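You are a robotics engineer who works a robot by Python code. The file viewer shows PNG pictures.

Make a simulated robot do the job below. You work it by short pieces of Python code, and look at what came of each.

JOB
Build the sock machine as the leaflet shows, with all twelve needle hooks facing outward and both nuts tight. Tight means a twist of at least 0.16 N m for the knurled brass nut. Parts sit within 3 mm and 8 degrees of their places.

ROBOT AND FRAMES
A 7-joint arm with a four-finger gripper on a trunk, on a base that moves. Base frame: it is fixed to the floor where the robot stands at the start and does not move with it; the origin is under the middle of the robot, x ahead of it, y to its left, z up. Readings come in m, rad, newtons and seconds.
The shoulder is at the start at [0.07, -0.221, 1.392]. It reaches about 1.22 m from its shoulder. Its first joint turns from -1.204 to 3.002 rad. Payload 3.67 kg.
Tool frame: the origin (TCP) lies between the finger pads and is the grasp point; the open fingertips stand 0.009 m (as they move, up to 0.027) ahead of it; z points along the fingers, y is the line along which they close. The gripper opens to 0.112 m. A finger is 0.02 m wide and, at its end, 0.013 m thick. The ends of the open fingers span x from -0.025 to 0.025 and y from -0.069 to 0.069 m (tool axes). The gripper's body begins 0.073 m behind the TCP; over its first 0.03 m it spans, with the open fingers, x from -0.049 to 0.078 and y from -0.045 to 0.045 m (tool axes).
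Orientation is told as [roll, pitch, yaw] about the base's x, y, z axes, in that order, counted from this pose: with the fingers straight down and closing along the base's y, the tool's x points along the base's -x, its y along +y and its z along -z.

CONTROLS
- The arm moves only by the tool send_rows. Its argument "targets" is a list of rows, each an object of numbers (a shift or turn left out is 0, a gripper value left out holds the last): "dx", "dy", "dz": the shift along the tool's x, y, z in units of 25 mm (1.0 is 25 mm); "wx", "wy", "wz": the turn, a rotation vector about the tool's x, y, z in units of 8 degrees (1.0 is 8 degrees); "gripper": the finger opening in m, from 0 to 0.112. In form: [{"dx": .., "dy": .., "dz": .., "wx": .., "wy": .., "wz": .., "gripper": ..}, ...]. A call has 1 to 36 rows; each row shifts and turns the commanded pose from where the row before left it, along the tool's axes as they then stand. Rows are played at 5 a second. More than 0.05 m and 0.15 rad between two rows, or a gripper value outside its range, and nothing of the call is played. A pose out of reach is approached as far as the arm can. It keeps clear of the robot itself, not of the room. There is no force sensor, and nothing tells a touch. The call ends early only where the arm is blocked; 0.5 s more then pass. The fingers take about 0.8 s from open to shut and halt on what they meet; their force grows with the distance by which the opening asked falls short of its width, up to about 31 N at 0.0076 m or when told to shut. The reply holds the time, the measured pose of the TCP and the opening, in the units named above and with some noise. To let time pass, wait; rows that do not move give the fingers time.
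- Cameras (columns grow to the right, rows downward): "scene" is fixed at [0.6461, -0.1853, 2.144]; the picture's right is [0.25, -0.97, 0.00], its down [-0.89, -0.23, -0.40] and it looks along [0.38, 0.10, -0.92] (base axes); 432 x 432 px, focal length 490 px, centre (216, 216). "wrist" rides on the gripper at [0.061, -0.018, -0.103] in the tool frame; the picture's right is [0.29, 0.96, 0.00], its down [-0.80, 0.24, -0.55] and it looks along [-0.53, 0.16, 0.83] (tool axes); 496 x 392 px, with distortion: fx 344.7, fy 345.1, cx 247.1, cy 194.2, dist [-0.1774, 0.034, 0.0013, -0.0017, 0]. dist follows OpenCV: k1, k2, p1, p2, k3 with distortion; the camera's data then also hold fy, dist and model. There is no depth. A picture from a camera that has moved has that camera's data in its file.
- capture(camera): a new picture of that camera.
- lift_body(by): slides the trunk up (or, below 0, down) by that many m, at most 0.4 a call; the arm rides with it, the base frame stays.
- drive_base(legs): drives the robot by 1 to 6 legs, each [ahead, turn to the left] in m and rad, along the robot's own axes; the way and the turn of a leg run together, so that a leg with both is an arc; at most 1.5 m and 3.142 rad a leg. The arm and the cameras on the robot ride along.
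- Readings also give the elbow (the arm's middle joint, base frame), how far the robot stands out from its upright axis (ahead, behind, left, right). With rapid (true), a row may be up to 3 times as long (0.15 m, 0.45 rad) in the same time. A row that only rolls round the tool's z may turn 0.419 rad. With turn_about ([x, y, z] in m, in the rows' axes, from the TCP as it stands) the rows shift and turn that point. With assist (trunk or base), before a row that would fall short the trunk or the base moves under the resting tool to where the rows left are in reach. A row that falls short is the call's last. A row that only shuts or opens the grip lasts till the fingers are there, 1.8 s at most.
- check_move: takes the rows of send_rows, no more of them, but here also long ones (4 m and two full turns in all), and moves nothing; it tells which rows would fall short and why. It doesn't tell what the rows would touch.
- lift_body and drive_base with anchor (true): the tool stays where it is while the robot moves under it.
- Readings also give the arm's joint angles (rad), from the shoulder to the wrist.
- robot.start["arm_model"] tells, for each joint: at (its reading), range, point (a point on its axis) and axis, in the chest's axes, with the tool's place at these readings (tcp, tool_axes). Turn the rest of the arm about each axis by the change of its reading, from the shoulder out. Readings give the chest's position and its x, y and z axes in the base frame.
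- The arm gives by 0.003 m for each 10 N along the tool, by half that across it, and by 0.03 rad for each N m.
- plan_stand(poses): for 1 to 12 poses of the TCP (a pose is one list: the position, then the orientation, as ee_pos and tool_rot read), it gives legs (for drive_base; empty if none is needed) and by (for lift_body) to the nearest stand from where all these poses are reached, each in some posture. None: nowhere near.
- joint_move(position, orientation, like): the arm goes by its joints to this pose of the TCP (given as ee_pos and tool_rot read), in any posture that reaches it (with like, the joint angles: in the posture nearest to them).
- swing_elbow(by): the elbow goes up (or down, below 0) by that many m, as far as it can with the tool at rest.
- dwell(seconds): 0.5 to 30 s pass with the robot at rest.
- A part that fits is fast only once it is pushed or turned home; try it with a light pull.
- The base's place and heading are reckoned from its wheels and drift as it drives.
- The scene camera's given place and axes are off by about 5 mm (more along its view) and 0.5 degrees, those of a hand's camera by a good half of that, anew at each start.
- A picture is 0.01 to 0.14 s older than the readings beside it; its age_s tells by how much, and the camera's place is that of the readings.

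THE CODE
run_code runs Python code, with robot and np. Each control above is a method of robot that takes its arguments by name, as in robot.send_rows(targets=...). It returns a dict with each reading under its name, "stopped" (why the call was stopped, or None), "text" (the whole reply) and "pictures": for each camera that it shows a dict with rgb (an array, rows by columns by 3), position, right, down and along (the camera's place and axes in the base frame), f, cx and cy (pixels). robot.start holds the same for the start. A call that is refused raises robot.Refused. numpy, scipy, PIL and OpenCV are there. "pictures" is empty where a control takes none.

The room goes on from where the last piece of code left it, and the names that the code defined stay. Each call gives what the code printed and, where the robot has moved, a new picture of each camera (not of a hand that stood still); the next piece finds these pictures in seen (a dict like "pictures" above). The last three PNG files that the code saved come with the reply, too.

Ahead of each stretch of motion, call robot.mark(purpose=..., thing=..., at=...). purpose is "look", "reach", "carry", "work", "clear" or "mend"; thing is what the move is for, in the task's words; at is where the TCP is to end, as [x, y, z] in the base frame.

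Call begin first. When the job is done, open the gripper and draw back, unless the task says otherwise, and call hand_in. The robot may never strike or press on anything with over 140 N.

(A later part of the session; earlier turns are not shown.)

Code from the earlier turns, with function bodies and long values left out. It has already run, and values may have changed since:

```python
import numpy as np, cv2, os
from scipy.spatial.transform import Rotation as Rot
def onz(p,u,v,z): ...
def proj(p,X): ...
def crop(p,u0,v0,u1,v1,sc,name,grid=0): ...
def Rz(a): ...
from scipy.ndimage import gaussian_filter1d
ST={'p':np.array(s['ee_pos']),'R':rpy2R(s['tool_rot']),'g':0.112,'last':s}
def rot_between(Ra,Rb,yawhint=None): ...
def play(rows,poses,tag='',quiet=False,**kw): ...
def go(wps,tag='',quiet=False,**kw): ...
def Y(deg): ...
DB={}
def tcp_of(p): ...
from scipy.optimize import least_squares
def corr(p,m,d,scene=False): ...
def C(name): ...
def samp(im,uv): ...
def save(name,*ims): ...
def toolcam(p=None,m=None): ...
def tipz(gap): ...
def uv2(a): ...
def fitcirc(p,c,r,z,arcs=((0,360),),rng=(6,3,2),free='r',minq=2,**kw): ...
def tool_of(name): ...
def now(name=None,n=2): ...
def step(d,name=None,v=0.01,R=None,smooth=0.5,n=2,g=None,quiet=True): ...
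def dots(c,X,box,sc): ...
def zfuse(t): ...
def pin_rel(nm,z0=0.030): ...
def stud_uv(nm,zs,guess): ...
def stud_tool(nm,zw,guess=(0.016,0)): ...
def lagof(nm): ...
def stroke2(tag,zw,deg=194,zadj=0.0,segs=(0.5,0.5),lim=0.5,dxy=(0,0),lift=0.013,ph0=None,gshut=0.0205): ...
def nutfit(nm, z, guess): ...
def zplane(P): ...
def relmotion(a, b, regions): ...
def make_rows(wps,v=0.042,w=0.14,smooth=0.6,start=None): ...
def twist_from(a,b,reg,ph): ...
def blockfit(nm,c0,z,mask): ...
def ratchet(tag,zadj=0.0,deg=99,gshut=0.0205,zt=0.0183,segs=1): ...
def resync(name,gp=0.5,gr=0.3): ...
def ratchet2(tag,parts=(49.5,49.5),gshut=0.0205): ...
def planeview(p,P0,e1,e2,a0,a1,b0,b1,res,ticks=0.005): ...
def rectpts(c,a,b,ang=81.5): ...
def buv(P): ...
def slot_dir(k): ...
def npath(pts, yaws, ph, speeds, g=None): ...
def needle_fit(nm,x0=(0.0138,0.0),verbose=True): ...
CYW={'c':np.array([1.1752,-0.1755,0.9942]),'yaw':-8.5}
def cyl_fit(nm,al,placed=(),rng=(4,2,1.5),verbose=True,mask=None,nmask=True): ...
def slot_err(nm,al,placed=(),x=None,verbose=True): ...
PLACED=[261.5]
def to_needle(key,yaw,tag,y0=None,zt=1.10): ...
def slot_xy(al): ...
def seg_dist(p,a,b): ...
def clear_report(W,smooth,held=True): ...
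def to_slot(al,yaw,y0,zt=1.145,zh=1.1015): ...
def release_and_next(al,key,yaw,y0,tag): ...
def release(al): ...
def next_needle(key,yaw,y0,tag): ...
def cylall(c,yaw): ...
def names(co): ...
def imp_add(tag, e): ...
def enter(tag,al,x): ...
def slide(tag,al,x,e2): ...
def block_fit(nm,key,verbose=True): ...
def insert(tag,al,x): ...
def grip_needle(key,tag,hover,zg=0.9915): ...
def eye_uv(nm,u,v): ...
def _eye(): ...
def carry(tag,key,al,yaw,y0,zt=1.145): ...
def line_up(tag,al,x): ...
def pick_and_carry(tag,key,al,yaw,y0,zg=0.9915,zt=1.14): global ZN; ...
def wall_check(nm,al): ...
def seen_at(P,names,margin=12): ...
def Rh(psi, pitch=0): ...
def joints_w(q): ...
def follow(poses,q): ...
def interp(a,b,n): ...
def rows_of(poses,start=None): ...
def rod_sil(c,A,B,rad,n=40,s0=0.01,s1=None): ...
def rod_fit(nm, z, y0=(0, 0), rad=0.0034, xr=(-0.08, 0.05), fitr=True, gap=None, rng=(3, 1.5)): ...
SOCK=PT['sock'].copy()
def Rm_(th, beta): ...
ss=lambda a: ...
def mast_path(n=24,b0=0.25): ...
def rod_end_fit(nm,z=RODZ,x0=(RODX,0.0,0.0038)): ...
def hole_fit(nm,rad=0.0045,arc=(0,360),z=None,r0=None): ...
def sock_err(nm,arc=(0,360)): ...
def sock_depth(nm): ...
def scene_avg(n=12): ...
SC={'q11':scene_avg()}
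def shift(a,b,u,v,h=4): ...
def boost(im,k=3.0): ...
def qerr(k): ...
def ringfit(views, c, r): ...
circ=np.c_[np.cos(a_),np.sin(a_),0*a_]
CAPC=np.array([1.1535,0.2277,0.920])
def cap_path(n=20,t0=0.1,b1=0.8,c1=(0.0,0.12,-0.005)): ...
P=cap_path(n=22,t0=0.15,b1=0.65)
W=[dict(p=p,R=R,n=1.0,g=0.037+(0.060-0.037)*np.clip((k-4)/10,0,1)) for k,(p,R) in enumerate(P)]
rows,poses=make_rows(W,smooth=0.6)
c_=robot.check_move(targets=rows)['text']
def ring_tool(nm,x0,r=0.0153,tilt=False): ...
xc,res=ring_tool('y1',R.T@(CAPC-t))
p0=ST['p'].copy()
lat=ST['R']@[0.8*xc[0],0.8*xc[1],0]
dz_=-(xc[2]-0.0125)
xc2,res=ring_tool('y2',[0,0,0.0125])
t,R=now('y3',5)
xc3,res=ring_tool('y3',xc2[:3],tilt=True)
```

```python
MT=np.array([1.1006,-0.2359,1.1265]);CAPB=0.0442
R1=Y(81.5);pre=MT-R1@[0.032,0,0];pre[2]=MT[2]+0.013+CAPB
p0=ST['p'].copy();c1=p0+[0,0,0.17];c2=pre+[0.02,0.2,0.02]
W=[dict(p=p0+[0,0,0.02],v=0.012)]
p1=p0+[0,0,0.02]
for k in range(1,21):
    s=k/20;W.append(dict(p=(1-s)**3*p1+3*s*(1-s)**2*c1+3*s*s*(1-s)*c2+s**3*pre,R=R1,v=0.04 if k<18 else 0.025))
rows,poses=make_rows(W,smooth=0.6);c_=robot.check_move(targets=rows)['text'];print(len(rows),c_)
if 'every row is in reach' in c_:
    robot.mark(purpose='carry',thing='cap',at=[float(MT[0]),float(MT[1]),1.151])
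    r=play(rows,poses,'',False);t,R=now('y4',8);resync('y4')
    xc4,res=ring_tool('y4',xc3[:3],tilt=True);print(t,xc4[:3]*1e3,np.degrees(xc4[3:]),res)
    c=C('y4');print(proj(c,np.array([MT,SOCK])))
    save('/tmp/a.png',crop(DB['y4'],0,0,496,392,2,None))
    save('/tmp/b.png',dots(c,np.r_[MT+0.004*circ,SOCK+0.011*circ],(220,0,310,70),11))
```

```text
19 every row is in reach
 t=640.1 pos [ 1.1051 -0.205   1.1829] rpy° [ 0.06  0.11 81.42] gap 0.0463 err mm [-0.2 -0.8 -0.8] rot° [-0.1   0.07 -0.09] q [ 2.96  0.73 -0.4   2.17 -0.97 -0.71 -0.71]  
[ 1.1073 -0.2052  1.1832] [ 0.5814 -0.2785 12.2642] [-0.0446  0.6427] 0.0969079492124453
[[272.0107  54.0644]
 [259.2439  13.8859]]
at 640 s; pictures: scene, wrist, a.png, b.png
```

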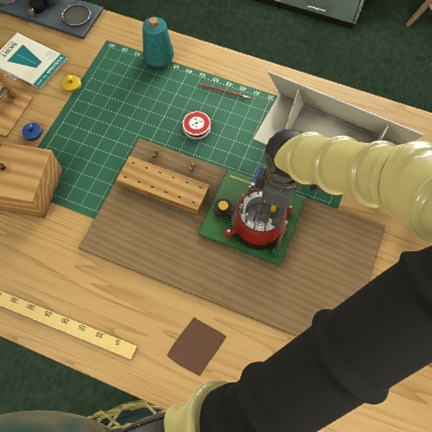

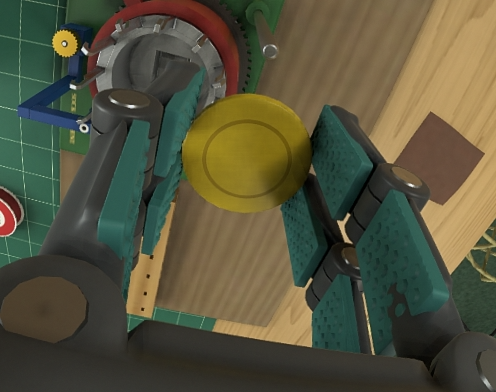

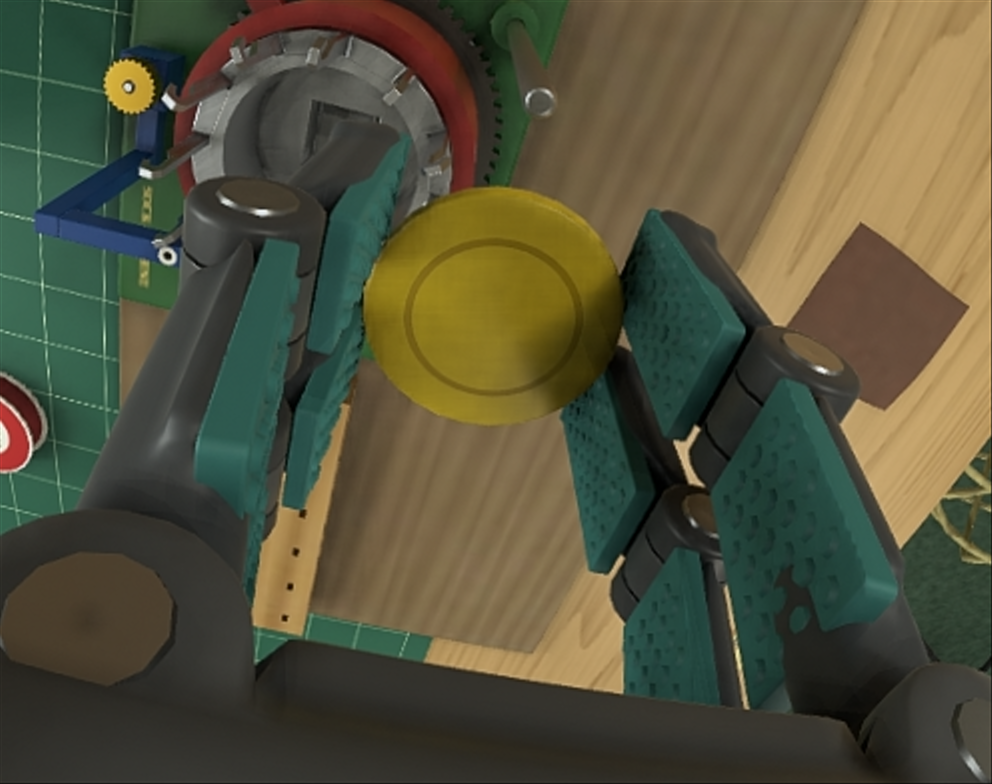

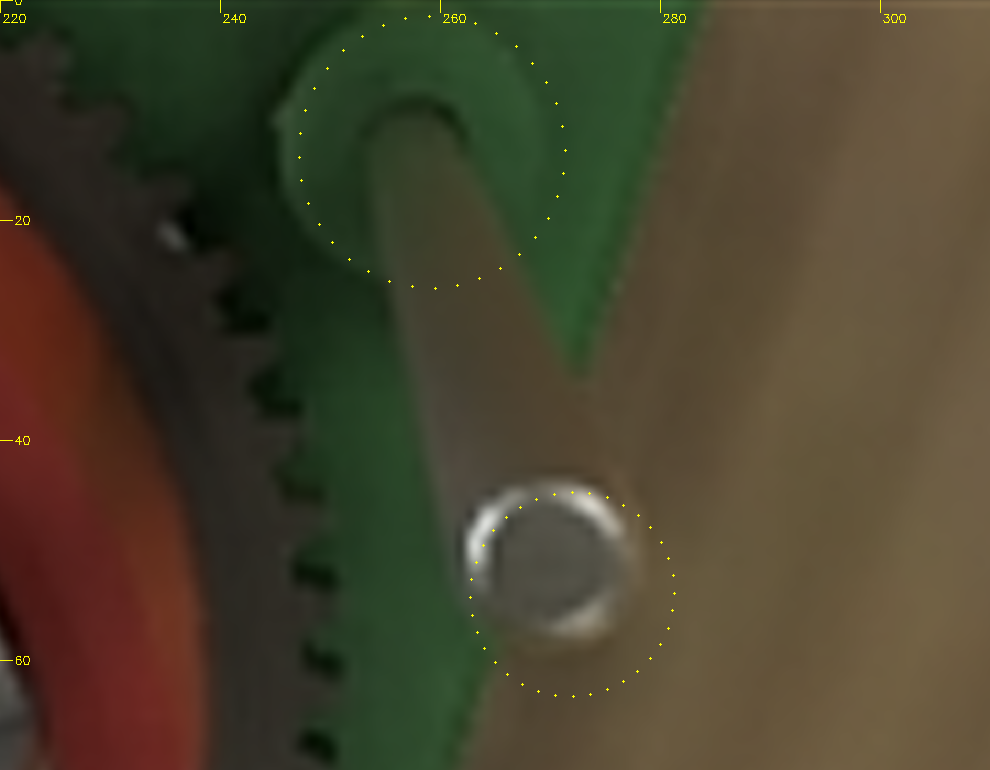

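```python
print(ST['last']['elbow'])
c=C('y4');t4,R4=tool_of('y4');P0=onz(c,269.8,51.2,MT[2])
f1=fitcirc(c,P0[:2],0.0028,MT[2],rng=(1.5,1.0));f2=fitcirc(c,P0[:2],0.0039,MT[2]-0.001,rng=(1.5,1.0),minq=3);print(P0,f1,f2)
MT4=np.r_[(f1[0][:2]+P0[:2])/2,MT[2]]
HB=np.array([0.00045,-0.0003,CAPB])
e=R4.T@(MT4-t4)-HB;print('mast top - stem hole',e*1e3)
W=[dict(p=ST['p']+ST['R']@[e[0]*0.9,e[1]*0.9,0.003],v=0.012),dict(p=ST['p']+ST['R']@[e[0],e[1],e[2]-0.003],v=0.005)]
rows,poses=make_rows(W,smooth=0.5);c_=robot.check_move(targets=rows)['text'];print(len(rows),c_)
if 'every row is in reach' in c_:
    r=play(rows,poses,'',False);t,R=now('y5',8)
    print('by readings',(R.T@(MT4-t)-HB)*1e3)
    save('/tmp/a.png',crop(DB['y5'],0,0,496,392,2,None))
```

```text
[0.8381, -0.3934, 1.7565]
[ 1.1017 -0.237   1.1265] (array([ 1.1022, -0.2372,  0.0028]), (84, 0.09)) (array([ 1.1021, -0.2376,  0.0041]), (36, 0.2))
mast top - stem hole [31.731   0.74   12.5487]
6 every row is in reach
 t=642.5 pos [ 1.1001 -0.2364  1.1737] rpy° [-0.06  0.23 81.42] gap 0.0463 err mm [-0.2 -0.5 -0.1] rot° [-0.2  -0.04 -0.06] q [ 2.93  0.66 -0.5   2.17 -0.85 -0.6  -0.87]  
by readings [-0.1407  0.103   2.371 ]
at 643 s; pictures: scene, wrist, a.png
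```

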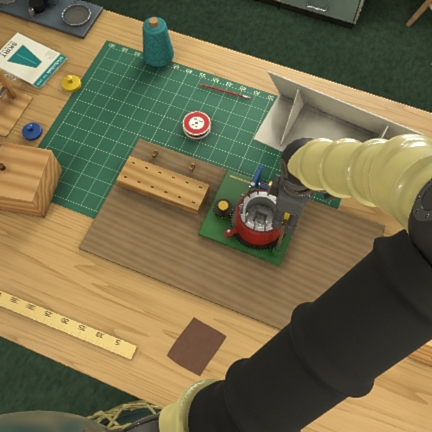

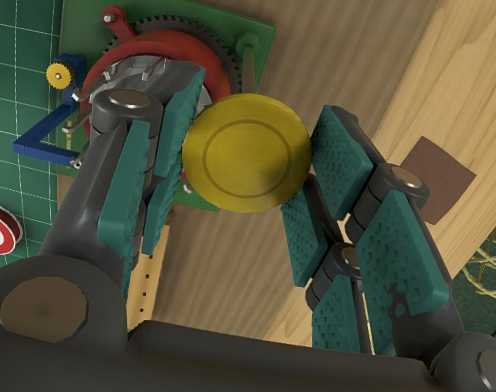

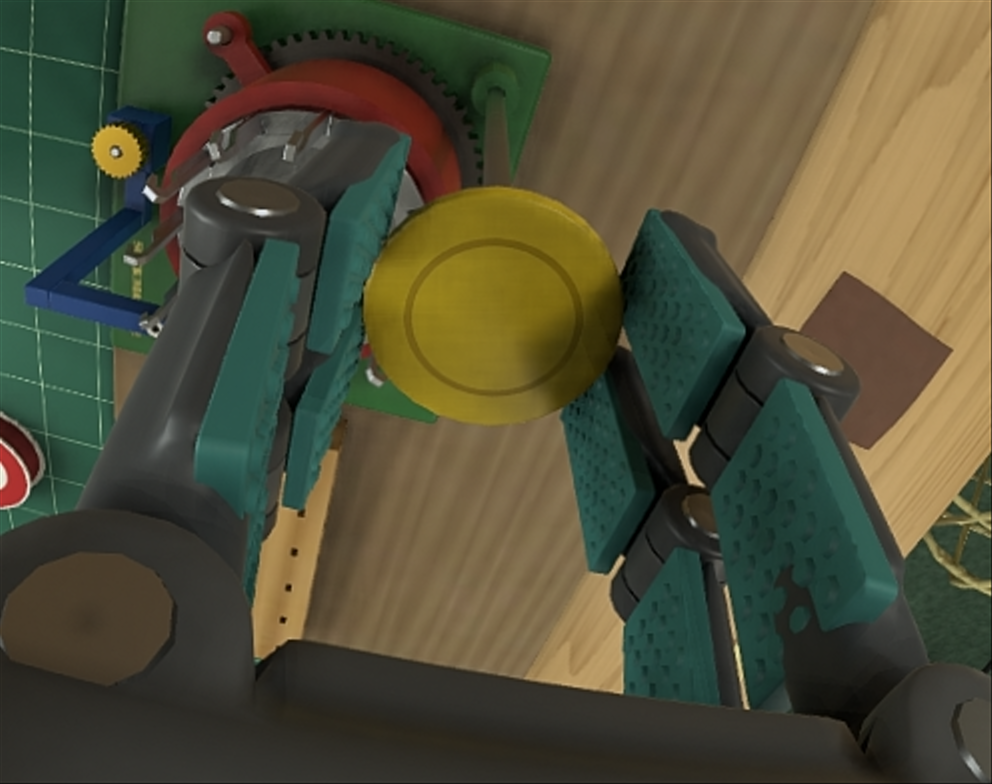

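```python
from scipy.ndimage import map_coordinates as mc
FE=[(64,43.5,0.951,13),(253,9,0.9418,7),(21,111,1.016,7),(430,112,0.8815,8),(483,152,0.8815,8),(442,203,0.8815,8),(148,276,0.926,5),(145,293,0.926,5),(142,309,0.926,5),(157,27,1.042,4),(119,24,1.042,4),(85,49,1.042,4),(73,86,1.042,4),(247,52,0.918,8),(246,72,0.918,8),(238,20,0.918,8),(21,22,0.882,8),(14,150,0.882,10),(81,29,0.945,6),(128,5,0.93,4)]
def patch_match(a,b,FE,cb=None):
    ca=C(a);cb=cb or C(b);A=DB[a]['rgb'].astype(float);B=DB[b]['rgb'].astype(float);out=[]
    for u,v,z,h in FE:
        yy,xx=np.mgrid[-h:h+1,-h:h+1];ua,va=(u+xx).ravel(),(v+yy).ravel();ok=(ua>1)&(va>1)&(ua<494)&(va<390);ua,va=ua[ok],va[ok]
        P=np.array([onz(ca,x_,y_,z) for x_,y_ in zip(ua,va)]);ub=proj(cb,P);w=np.exp(-((ua-u)**2+(va-v)**2)/(2*(0.6*h)**2))
        ref=np.stack([mc(A[...,k],[va,ua],order=1) for k in range(3)])
        def f(p): return ((np.stack([mc(B[...,k],[ub[:,1]+p[1],ub[:,0]+p[0]],order=1) for k in range(3)])*p[2]+p[3]-ref)*w).ravel()
        rr=least_squares(f,[0.01,0.01,1,0],x_scale=[1,1,0.1,10],diff_step=None,loss='soft_l1',f_scale=8)
        X=onz(ca,u,v,z);rel=np.sqrt(np.mean(rr.fun**2))/np.sqrt(np.mean(((ref-ref.mean(1,keepdims=True))*w)**2))
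        out.append((X,proj(cb,X[None])[0]+rr.x[:2],rel,rr.x[:2]))
    return out
def relocate(a,b,FE,verbose=False):
    M=patch_match(a,b,FE);cb=C(b);good=[m for m in M if m[2]<0.55]
    X=np.array([m[0] for m in good]);U=np.array([m[1] for m in good])
    rr=least_squares(lambda d:np.r_[(proj(corr(cb,None,d,True),X)-U).ravel(),d[3:]*60,d[:3]*100],np.zeros(6),x_scale=1e-3,loss='cauchy',f_scale=0.25)
    c2=corr(cb,None,rr.x,True);t,R=tcp_of(c2) if False else (None,None)
    if verbose:
        for m,r_ in zip(good,rr.fun[:-6].reshape(-1,2)): print(m[0].round(3),round(m[2],2),m[3].round(2),r_.round(2))
    print('n',len(good),'d',(rr.x[:3]*1e3).round(2),np.degrees(rr.x[3:]).round(3),'res',np.median(np.abs(rr.fun[:-6])).round(2))
    return c2
def in_tool(c,nm,P):
    tc=toolcam(DB[nm]);Aw=np.array([c['right'],c['down'],c['along']]);At=np.array([tc['right'],tc['down'],tc['along']])
    return tc['position']+At.T@(Aw@(P-c['position']))
print('check',(in_tool(C('y4'),'y4',MT4)-HB)*1e3)
c5=relocate('y4','y5',FE,True);e=in_tool(c5,'y5',MT4)-HB;print('e',e*1e3)
X,T=rod_sil(c5,SOCK,MT4,0.004,n=30,s0=0.0,s1=0.184)
save('/tmp/a.png',dots(c5,X,(220,20,280,110),11))
```

```text
check [31.731   0.74   12.5487]
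[ 1.281 -0.193  0.951] 0.24 [ 0.48 -1.42] [-0.08  1.  ]
[ 0.865 -0.158  0.882] 0.17 [ 0.25 -0.39] [0.03 0.12]
[ 0.758 -0.119  0.882] 0.12 [ 0.3  -0.27] [-0.04  0.02]
[ 0.784 -0.027  0.882] 0.18 [ 0.32 -0.21] [-0.02  0.03]
[1.208 0.136 0.926] 0.15 [0.1  0.01] [0.12 0.02]
[1.215 0.177 0.926] 0.2 [-0.2   0.22] [ 0.41 -0.15]
[ 1.17  -0.229  1.042] 0.41 [ 0.68 -0.75] [ 0.01 -0.07]
[ 1.195 -0.228  1.042] 0.32 [ 0.64 -0.85] [0.03 0.03]
[ 1.22  -0.21   1.042] 0.16 [ 0.44 -0.8 ] [0.15 0.03]
[ 1.231 -0.183  1.042] 0.21 [ 0.66 -0.56] [-0.14 -0.13]
[ 1.368 -0.201  0.882] 0.16 [0.34 3.13] [-0.02 -3.38]
[ 1.265 -0.207  0.945] 0.48 [ 0.87 -2.18] [-0.44  1.77]
n 12 d [0.44 0.88 0.35] [-0.082  0.013 -0.009] res 0.07
e [0.5852 0.4163 2.6427]
at 643 s; pictures: a.png
```

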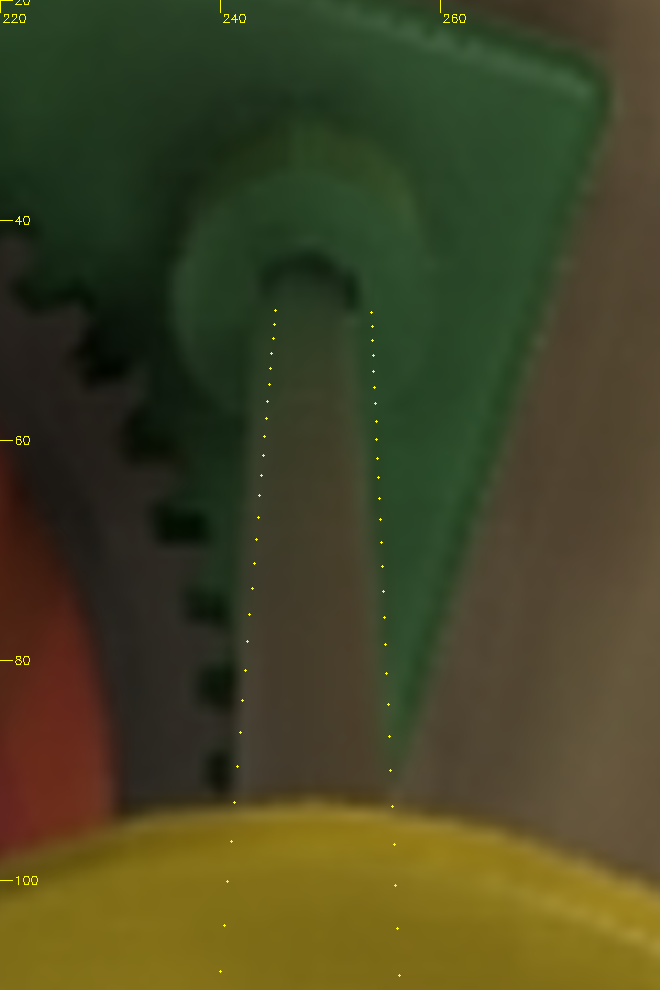

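```python
def cap_state(nm,ref='y5'):
    t,R=tool_of(nm);xc,res=ring_tool(nm,xc4[:3],tilt=True);c=relocate('y4',nm,FE);e=in_tool(c,nm,MT4)-HB
    print(nm,'z %.4f'%zfuse(t),'z err %.2f'%((zfuse(t)-DB[nm]['cmd'][0][2])*1e3),'ring',(xc[:3]*1e3).round(2),np.degrees(xc[3:]).round(2),'mast top - stem hole',(e*1e3).round(2));return e
FE=[f for f in FE if f[:2] not in ((21,22),(81,29),(128,5),(14,150))]
cap_state('y5');p0=ST['p'].copy();lat=ST['R']@[0.0004,0.0003,0]
go([dict(p=p0+lat+[0,0,-0.002],v=0.003),dict(p=p0+lat+[0,0,-0.0068],v=0.003)],smooth=0.2)
t,R=now('y6',8);e=cap_state('y6')
save('/tmp/a.png',crop(DB['y5'],220,20,280,110,8,None,grid=10),crop(DB['y6'],220,20,280,110,8,None,grid=10))
```

```text
n 10 d [0.6  0.86 0.18] [-0.069  0.035  0.001] res 0.06
y5 z 1.1734 z err -0.45 ring [ 0.49 -0.26 12.45] [-0.03  0.38] mast top - stem hole [0.62 0.5  2.49]
 t=643.7 pos [ 1.099  -0.2367  1.1661] rpy° [-0.06  0.11 81.53] gap 0.0463 err mm [-1.  -0.4 -0.9] rot° [-0.09 -0.06  0.05] q [ 2.89  0.62 -0.51  2.17 -0.78 -0.56 -0.92]  
n 12 d [ 0.59 -0.19  0.8 ] [-0.042 -0.042 -0.041] res 0.09
y6 z 1.1660 z err -1.05 ring [ 0.52 -0.27 12.38] [-0.12  0.45] mast top - stem hole [ 0.48  0.11 -4.07]
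at 644 s; pictures: scene, wrist, a.png
```

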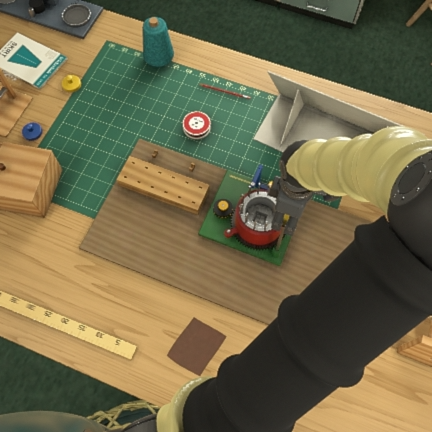

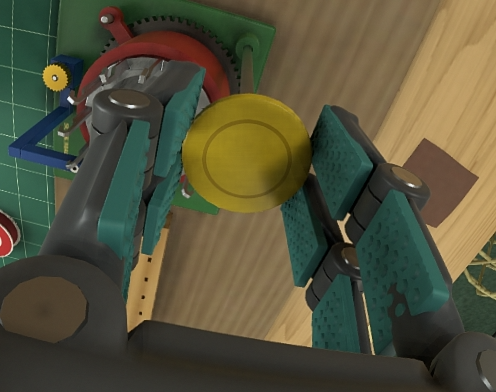

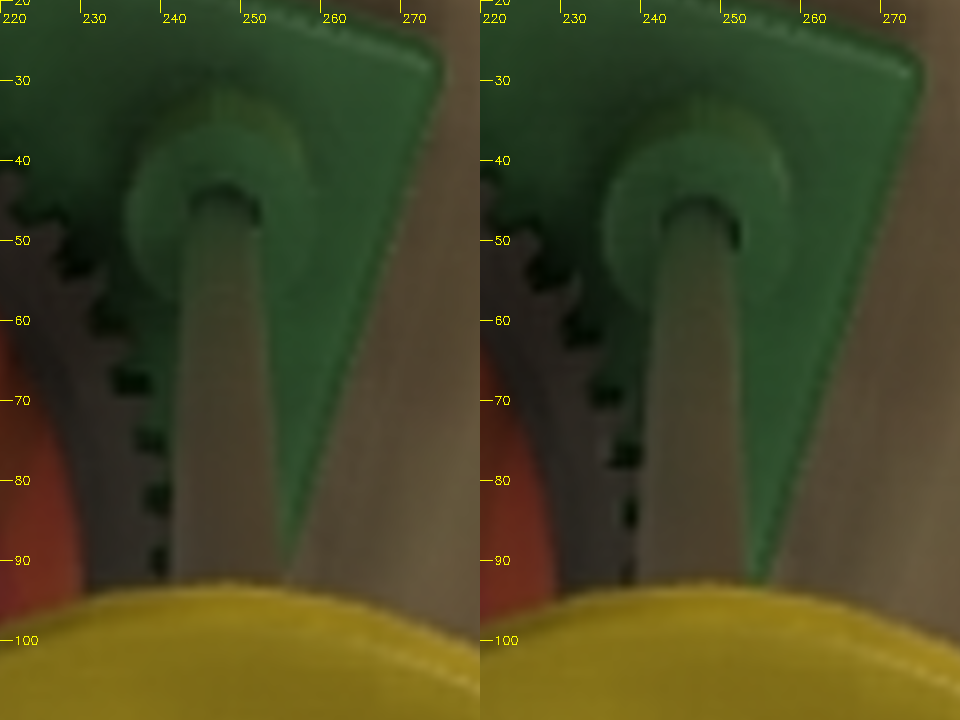

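```python
robot.mark(purpose='work',thing='cap',at=[float(ST['p'][0]),float(ST['p'][1]),1.148])
t,R=step([0,0,-0.014],'y7',v=0.007,n=6);e=cap_state('y7')
if zfuse(t)-ST['p'][2]<0.0012:
    t,R=step([0,0,-0.008],'y8',v=0.005,n=6);e=cap_state('y8')
```

```text
n 10 d [ 0.41 -0.53  1.2 ] [ 0.075 -0.025 -0.153] res 0.05
y7 z 1.1517 z err -1.39 ring [ 0.53 -0.27 12.38] [-0.02  0.45] mast top - stem hole [  0.48   0.3  -18.32]
n 9 d [ 1.81 -0.06  0.63] [ 0.052 -0.075 -0.066] res 0.07
y8 z 1.1521 z err 7.01 ring [ 0.49 -0.26 12.45] [-0.03  0.38] mast top - stem hole [  1.07  -0.12 -18.42]
at 646 s; pictures: scene, wrist
```

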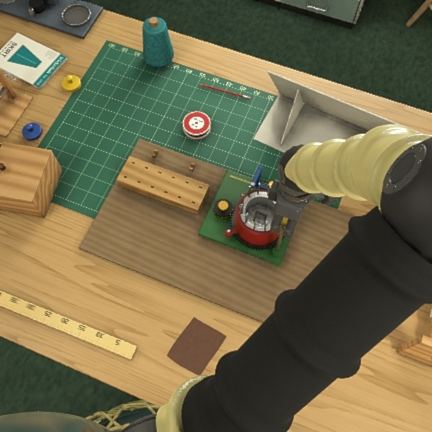

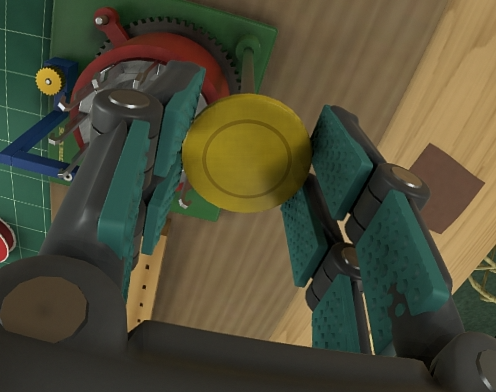

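```python
t,R=step([0,0,-0.004],'y9',v=0.004,n=6);e9=cap_state('y9')
zc=zfuse(t)
t,R=step([0,0,zc+0.001+0.0018-ST['p'][2]],'y10',v=0.007,n=6);e10=cap_state('y10')
save('/tmp/a.png',*[crop(DB[k],220,20,280,110,5.5,None,grid=10) for k in ('y8','y9','y10')])
```

```text
n 9 d [ 1.06 -1.44 -0.35] [-0.004 -0.052 -0.136] res 0.05
y9 z 1.1522 z err 11.20 ring [ 0.48 -0.25 12.31] [-0.11  0.85] mast top - stem hole [  1.36  -0.16 -18.88]
n 10 d [0.39 0.35 1.62] [ 0.07  -0.013 -0.004] res 0.07
y10 z 1.1549 z err -0.13 ring [ 0.5  -0.26 12.27] [0.05 0.93] mast top - stem hole [  0.3   -0.38 -14.99]
at 648 s; pictures: scene, wrist, a.png
```

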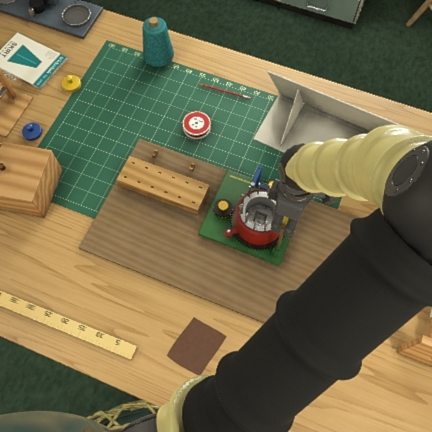

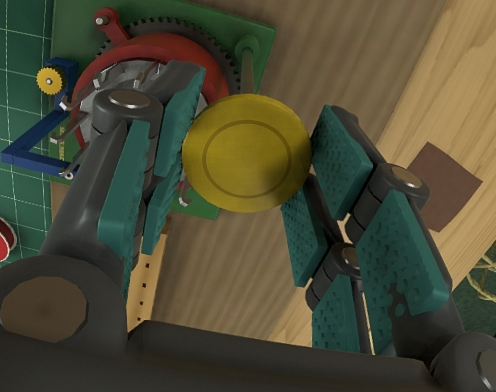

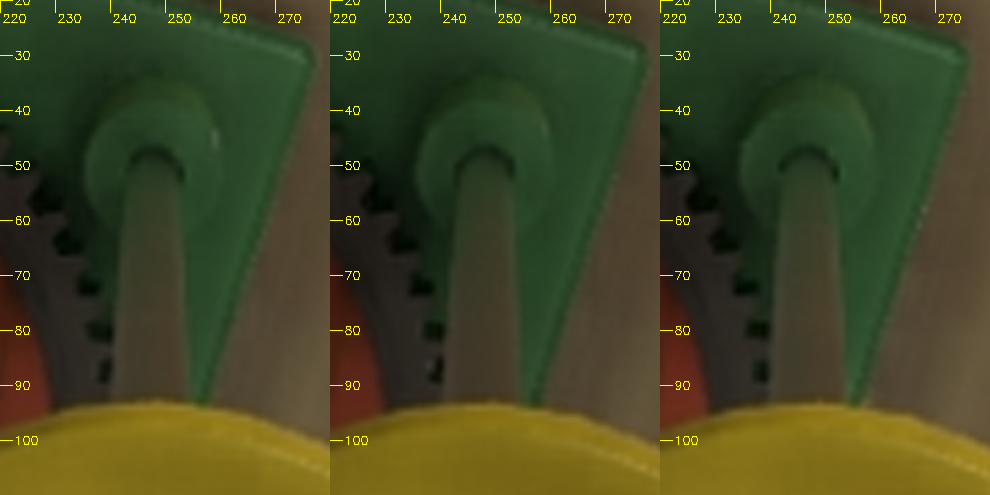

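```python
t,R=step(ST['R']@[0.0002,-0.0002,0.0040],'y11',v=0.004,n=6);e11=cap_state('y11')
if e11[2]<-0.0176:
    p0=ST['p'].copy()
    robot.mark(purpose='clear',thing='cap',at=[1.03,-0.24,1.27])
    r1,p1=make_rows([dict(g=0.045,n=1),dict(g=0.052,n=2),dict(g=0.07,n=2)],smooth=0)
    r2,p2=make_rows([dict(p=p0+[0,0,0.05],v=0.02,g=0.09),dict(p=[1.03,-0.24,1.27],v=0.035,g=0.1)],smooth=0.6,start=p1[-1])
    c_=robot.check_move(targets=r1+r2)['text'];print(c_)
    if 'every row is in reach' in c_:
        play(r1+r2,p1+p2,'',False);t,R=now('z1',8);SC['z1']=scene_avg()
        save('/tmp/a.png',crop(DB['z1'],0,0,496,392,2.2,None))
        save('/tmp/b.png',crop(SC['z1'],185,155,325,280,7,None))
```

```text
n 7 d [ 1.64 -0.57  0.6 ] [ 0.069 -0.017 -0.079] res 0.05
y11 z 1.1523 z err 1.23 ring [ 0.5  -0.25 12.26] [0.04 0.94] mast top - stem hole [  0.56   0.04 -18.4 ]
every row is in reach
 t=653.3 pos [ 1.0295 -0.2399  1.2688] rpy° [-0.17 -0.11 81.47] gap 0.0992 err mm [-0.5  0.1 -1.2] rot° [ 0.12 -0.21 -0.01] q [ 2.96  0.23 -0.7   2.31 -0.11 -0.55 -1.56]
at 653 s; pictures: scene, wrist, a.png, b.png
```

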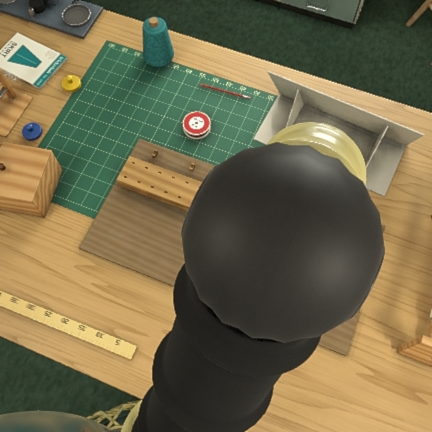

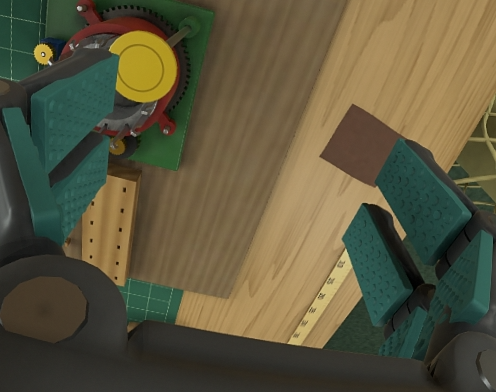

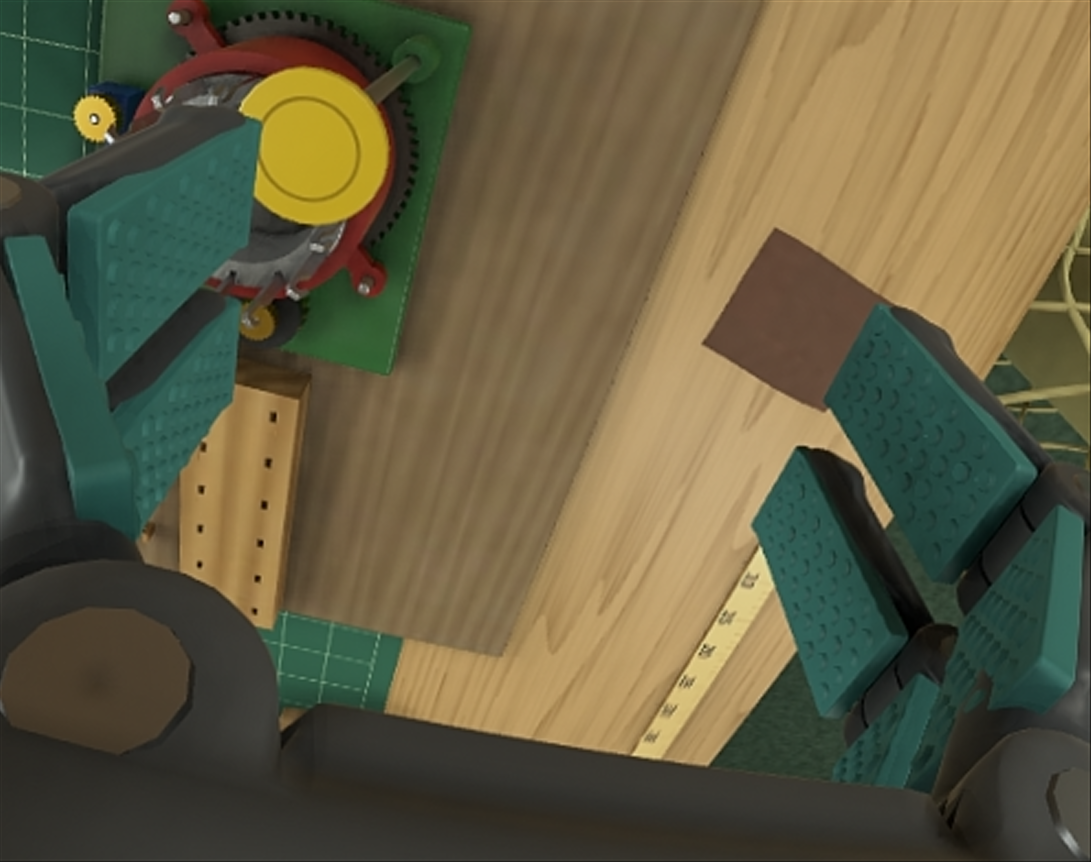

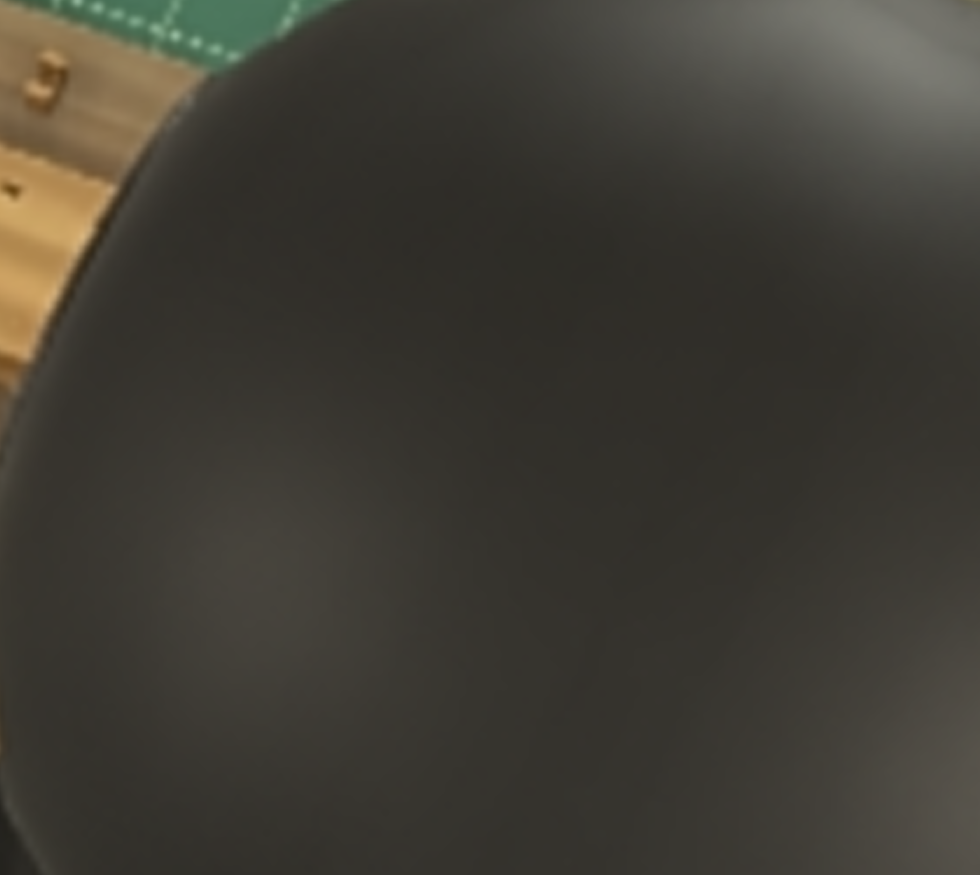

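```python
t,R=tool_of('z1');xc,res=ring_tool('z1',R.T@(np.array([1.1003,-0.2372,1.140])-t),tilt=True);capw=t+R@xc[:3]
sk=fitcirc(C('z1'),SOCK[:2],0.0108,SOCK[2],arcs=((200,380),),rng=(3,1.5),minq=1)
print('cap top',capw,'tilt',np.degrees(xc[3:]),res,'socket',sk,'cap - socket mm',((capw[:2]-sk[0][:2])*1e3).round(1))
tops=np.array([np.r_[CYW['c'][:2]+0.054*uv2(a_-0.5)[:2],1.042] for a_ in PLACED])
save('/tmp/a.png',dots(C('q5'),tops,(0,10,220,230),4.5))
save('/tmp/b.png',dots(C('q15'),tops,(0,40,170,210),5.5))
save('/tmp/c.png',dots(C('z1'),np.r_[np.r_[sk[0][:2],SOCK[2]]+0.0108*circ,capw+0.0153*circ],(20,0,230,180),4.5))
```

```text
cap top [ 1.1006 -0.2374  1.1402] tilt [0.435  0.6489] 0.05049334063038115 socket (array([ 1.1007, -0.2377,  0.0109]), (50, 0.09)) cap - socket mm [-0.   0.3]
at 653 s; pictures: a.png, b.png, c.png
```

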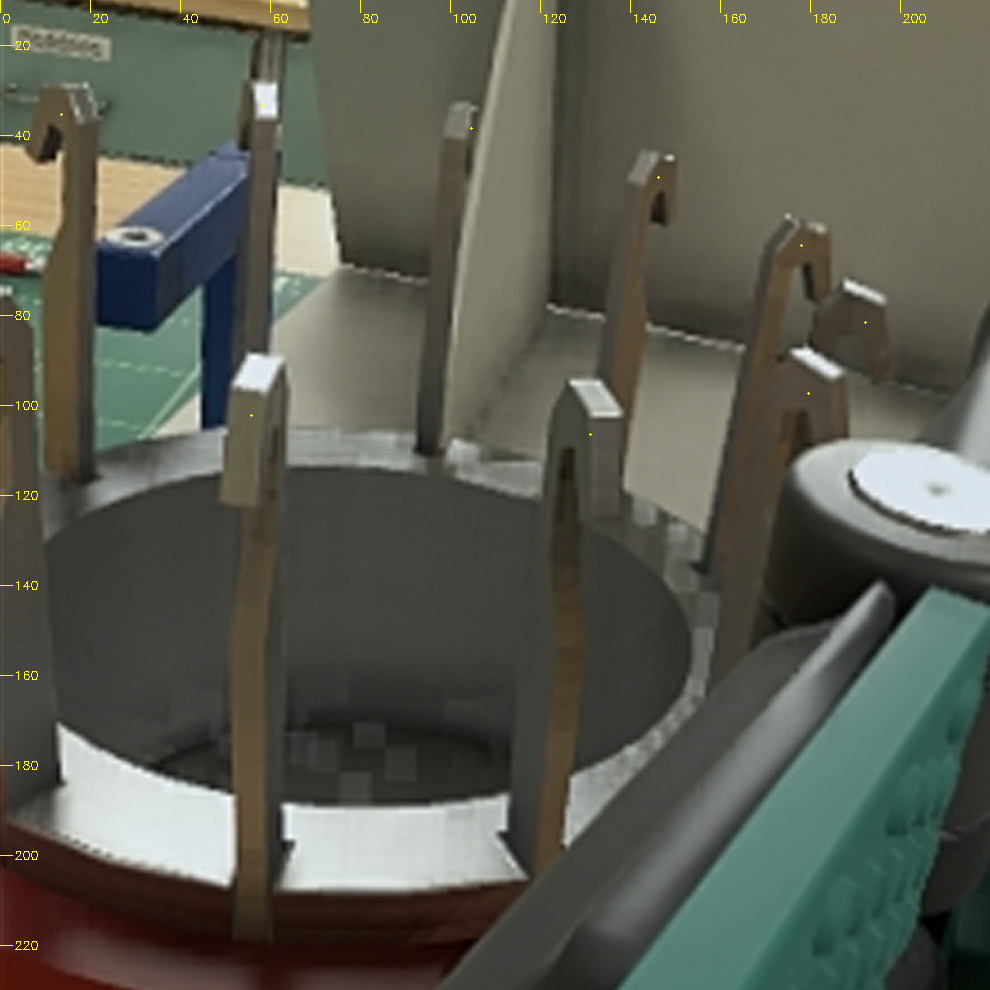

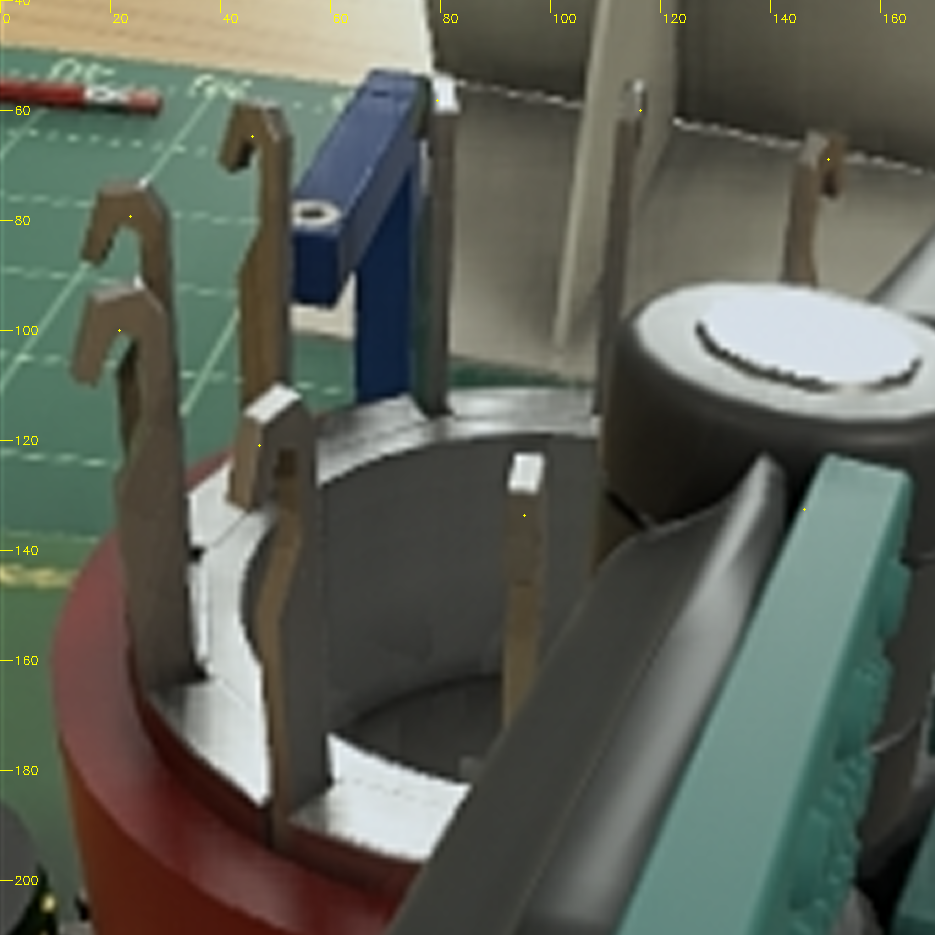

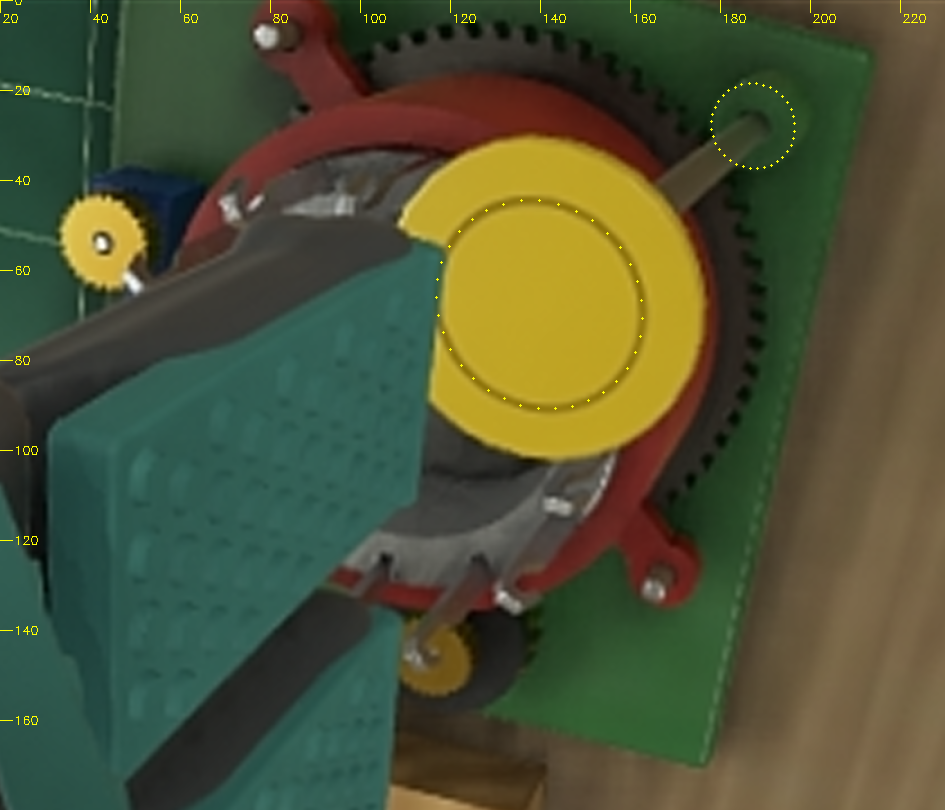

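```python
s0=robot.start['pictures']['scene']['rgb']
save('/tmp/a.png',crop(s0,0,0,432,432,1.6,None),crop(SC['q15'],0,0,432,432,1.6,None))
save('/tmp/b.png',crop(s0,0,0,432,432,1.6,None),crop(SC['z1'],0,0,432,432,1.6,None))
print(ST['last']['text'])
```

```text
time_s: 653.3
ee_pos: [1.0295, -0.2399, 1.2688]
tool_rot: [-0.003, -0.002, 1.422]
finger_gap: 0.0992
joint angles: [2.964, 0.232, -0.7, 2.306, -0.11, -0.548, -1.555]
elbow: [0.7512, -0.1975, 1.877]
joints allow a turn about the tool's z of: [5.76, -1.396]
trunk travel left (down, up): [-0.84, 0.0]
robot x, y, heading: [0.409, 0.0307, 0.503]
stands out: [0.483, 0.28, 0.3, 0.619]
chest position: [0.4081, 0.0303, 1.3922]
chest axes: [[0.8761, 0.4822, 0.0], [-0.4822, 0.8761, 0.0004], [0.0002, -0.0003, 1.0]]
at 653 s; pictures: a.png, b.png
```

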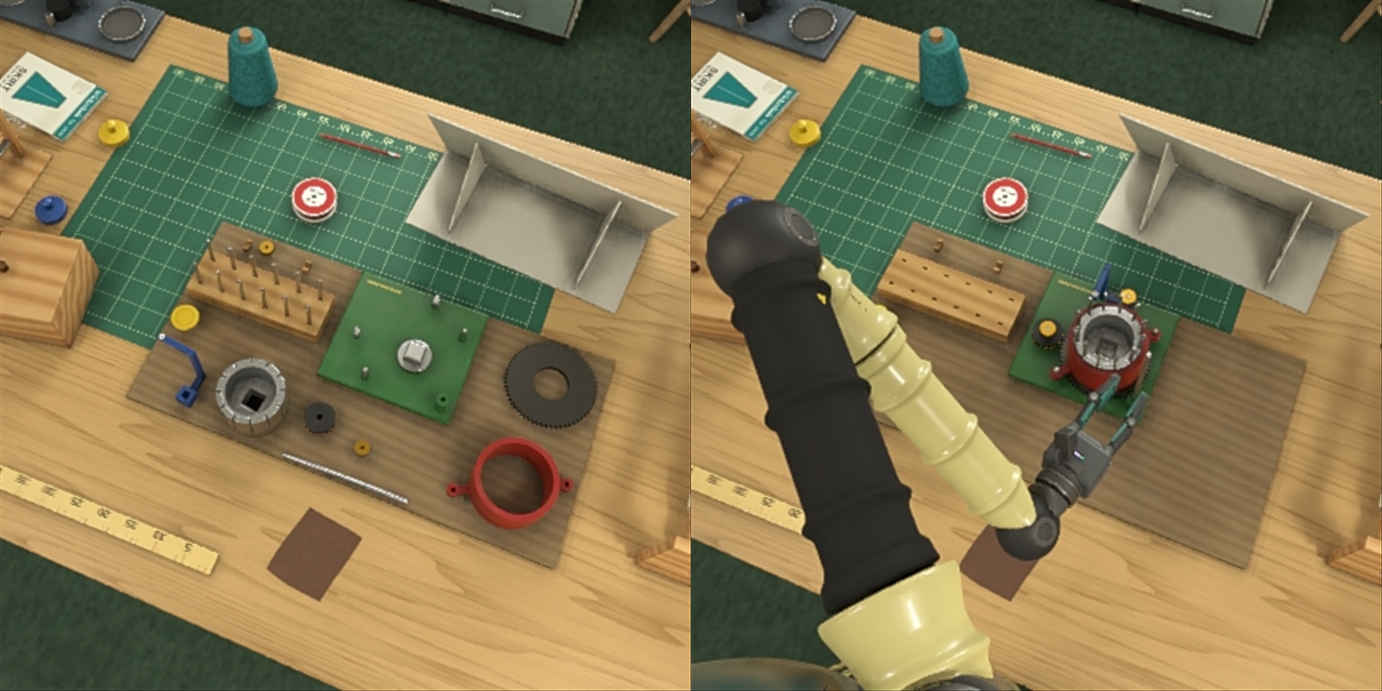

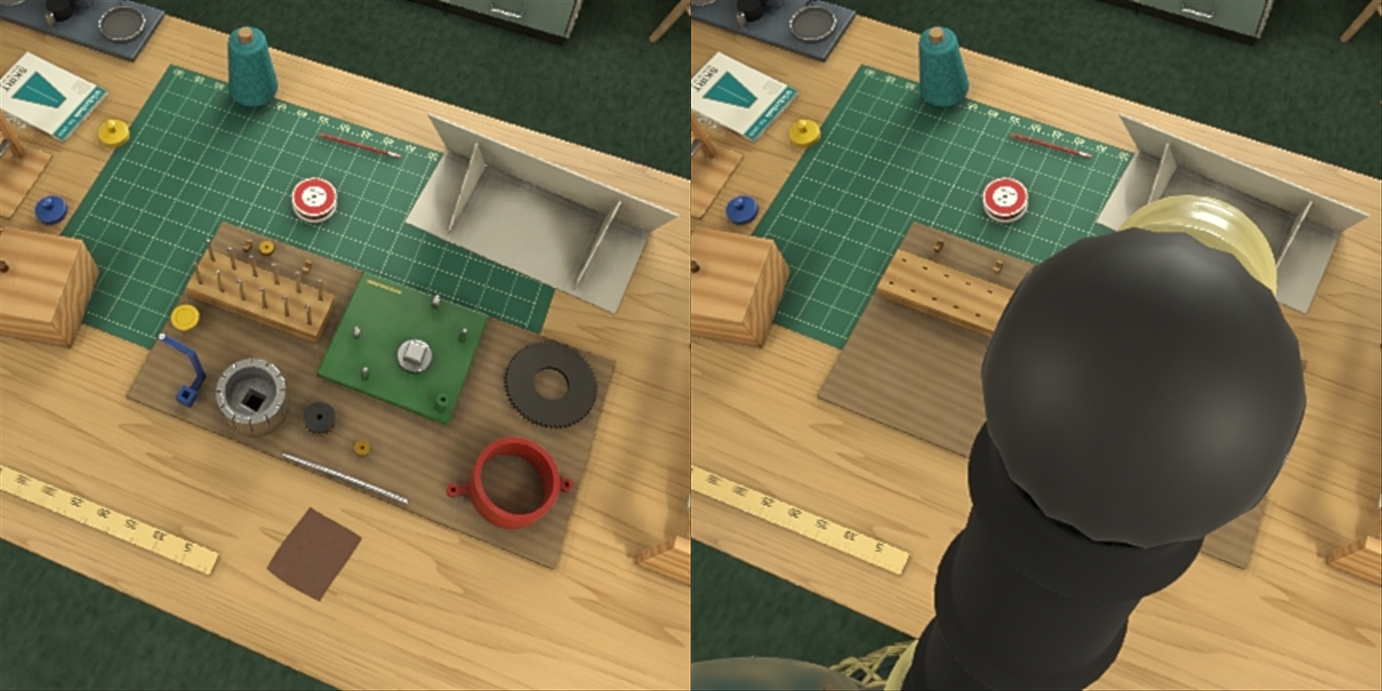

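Request:
hand_in()

```text
Handed in.
```

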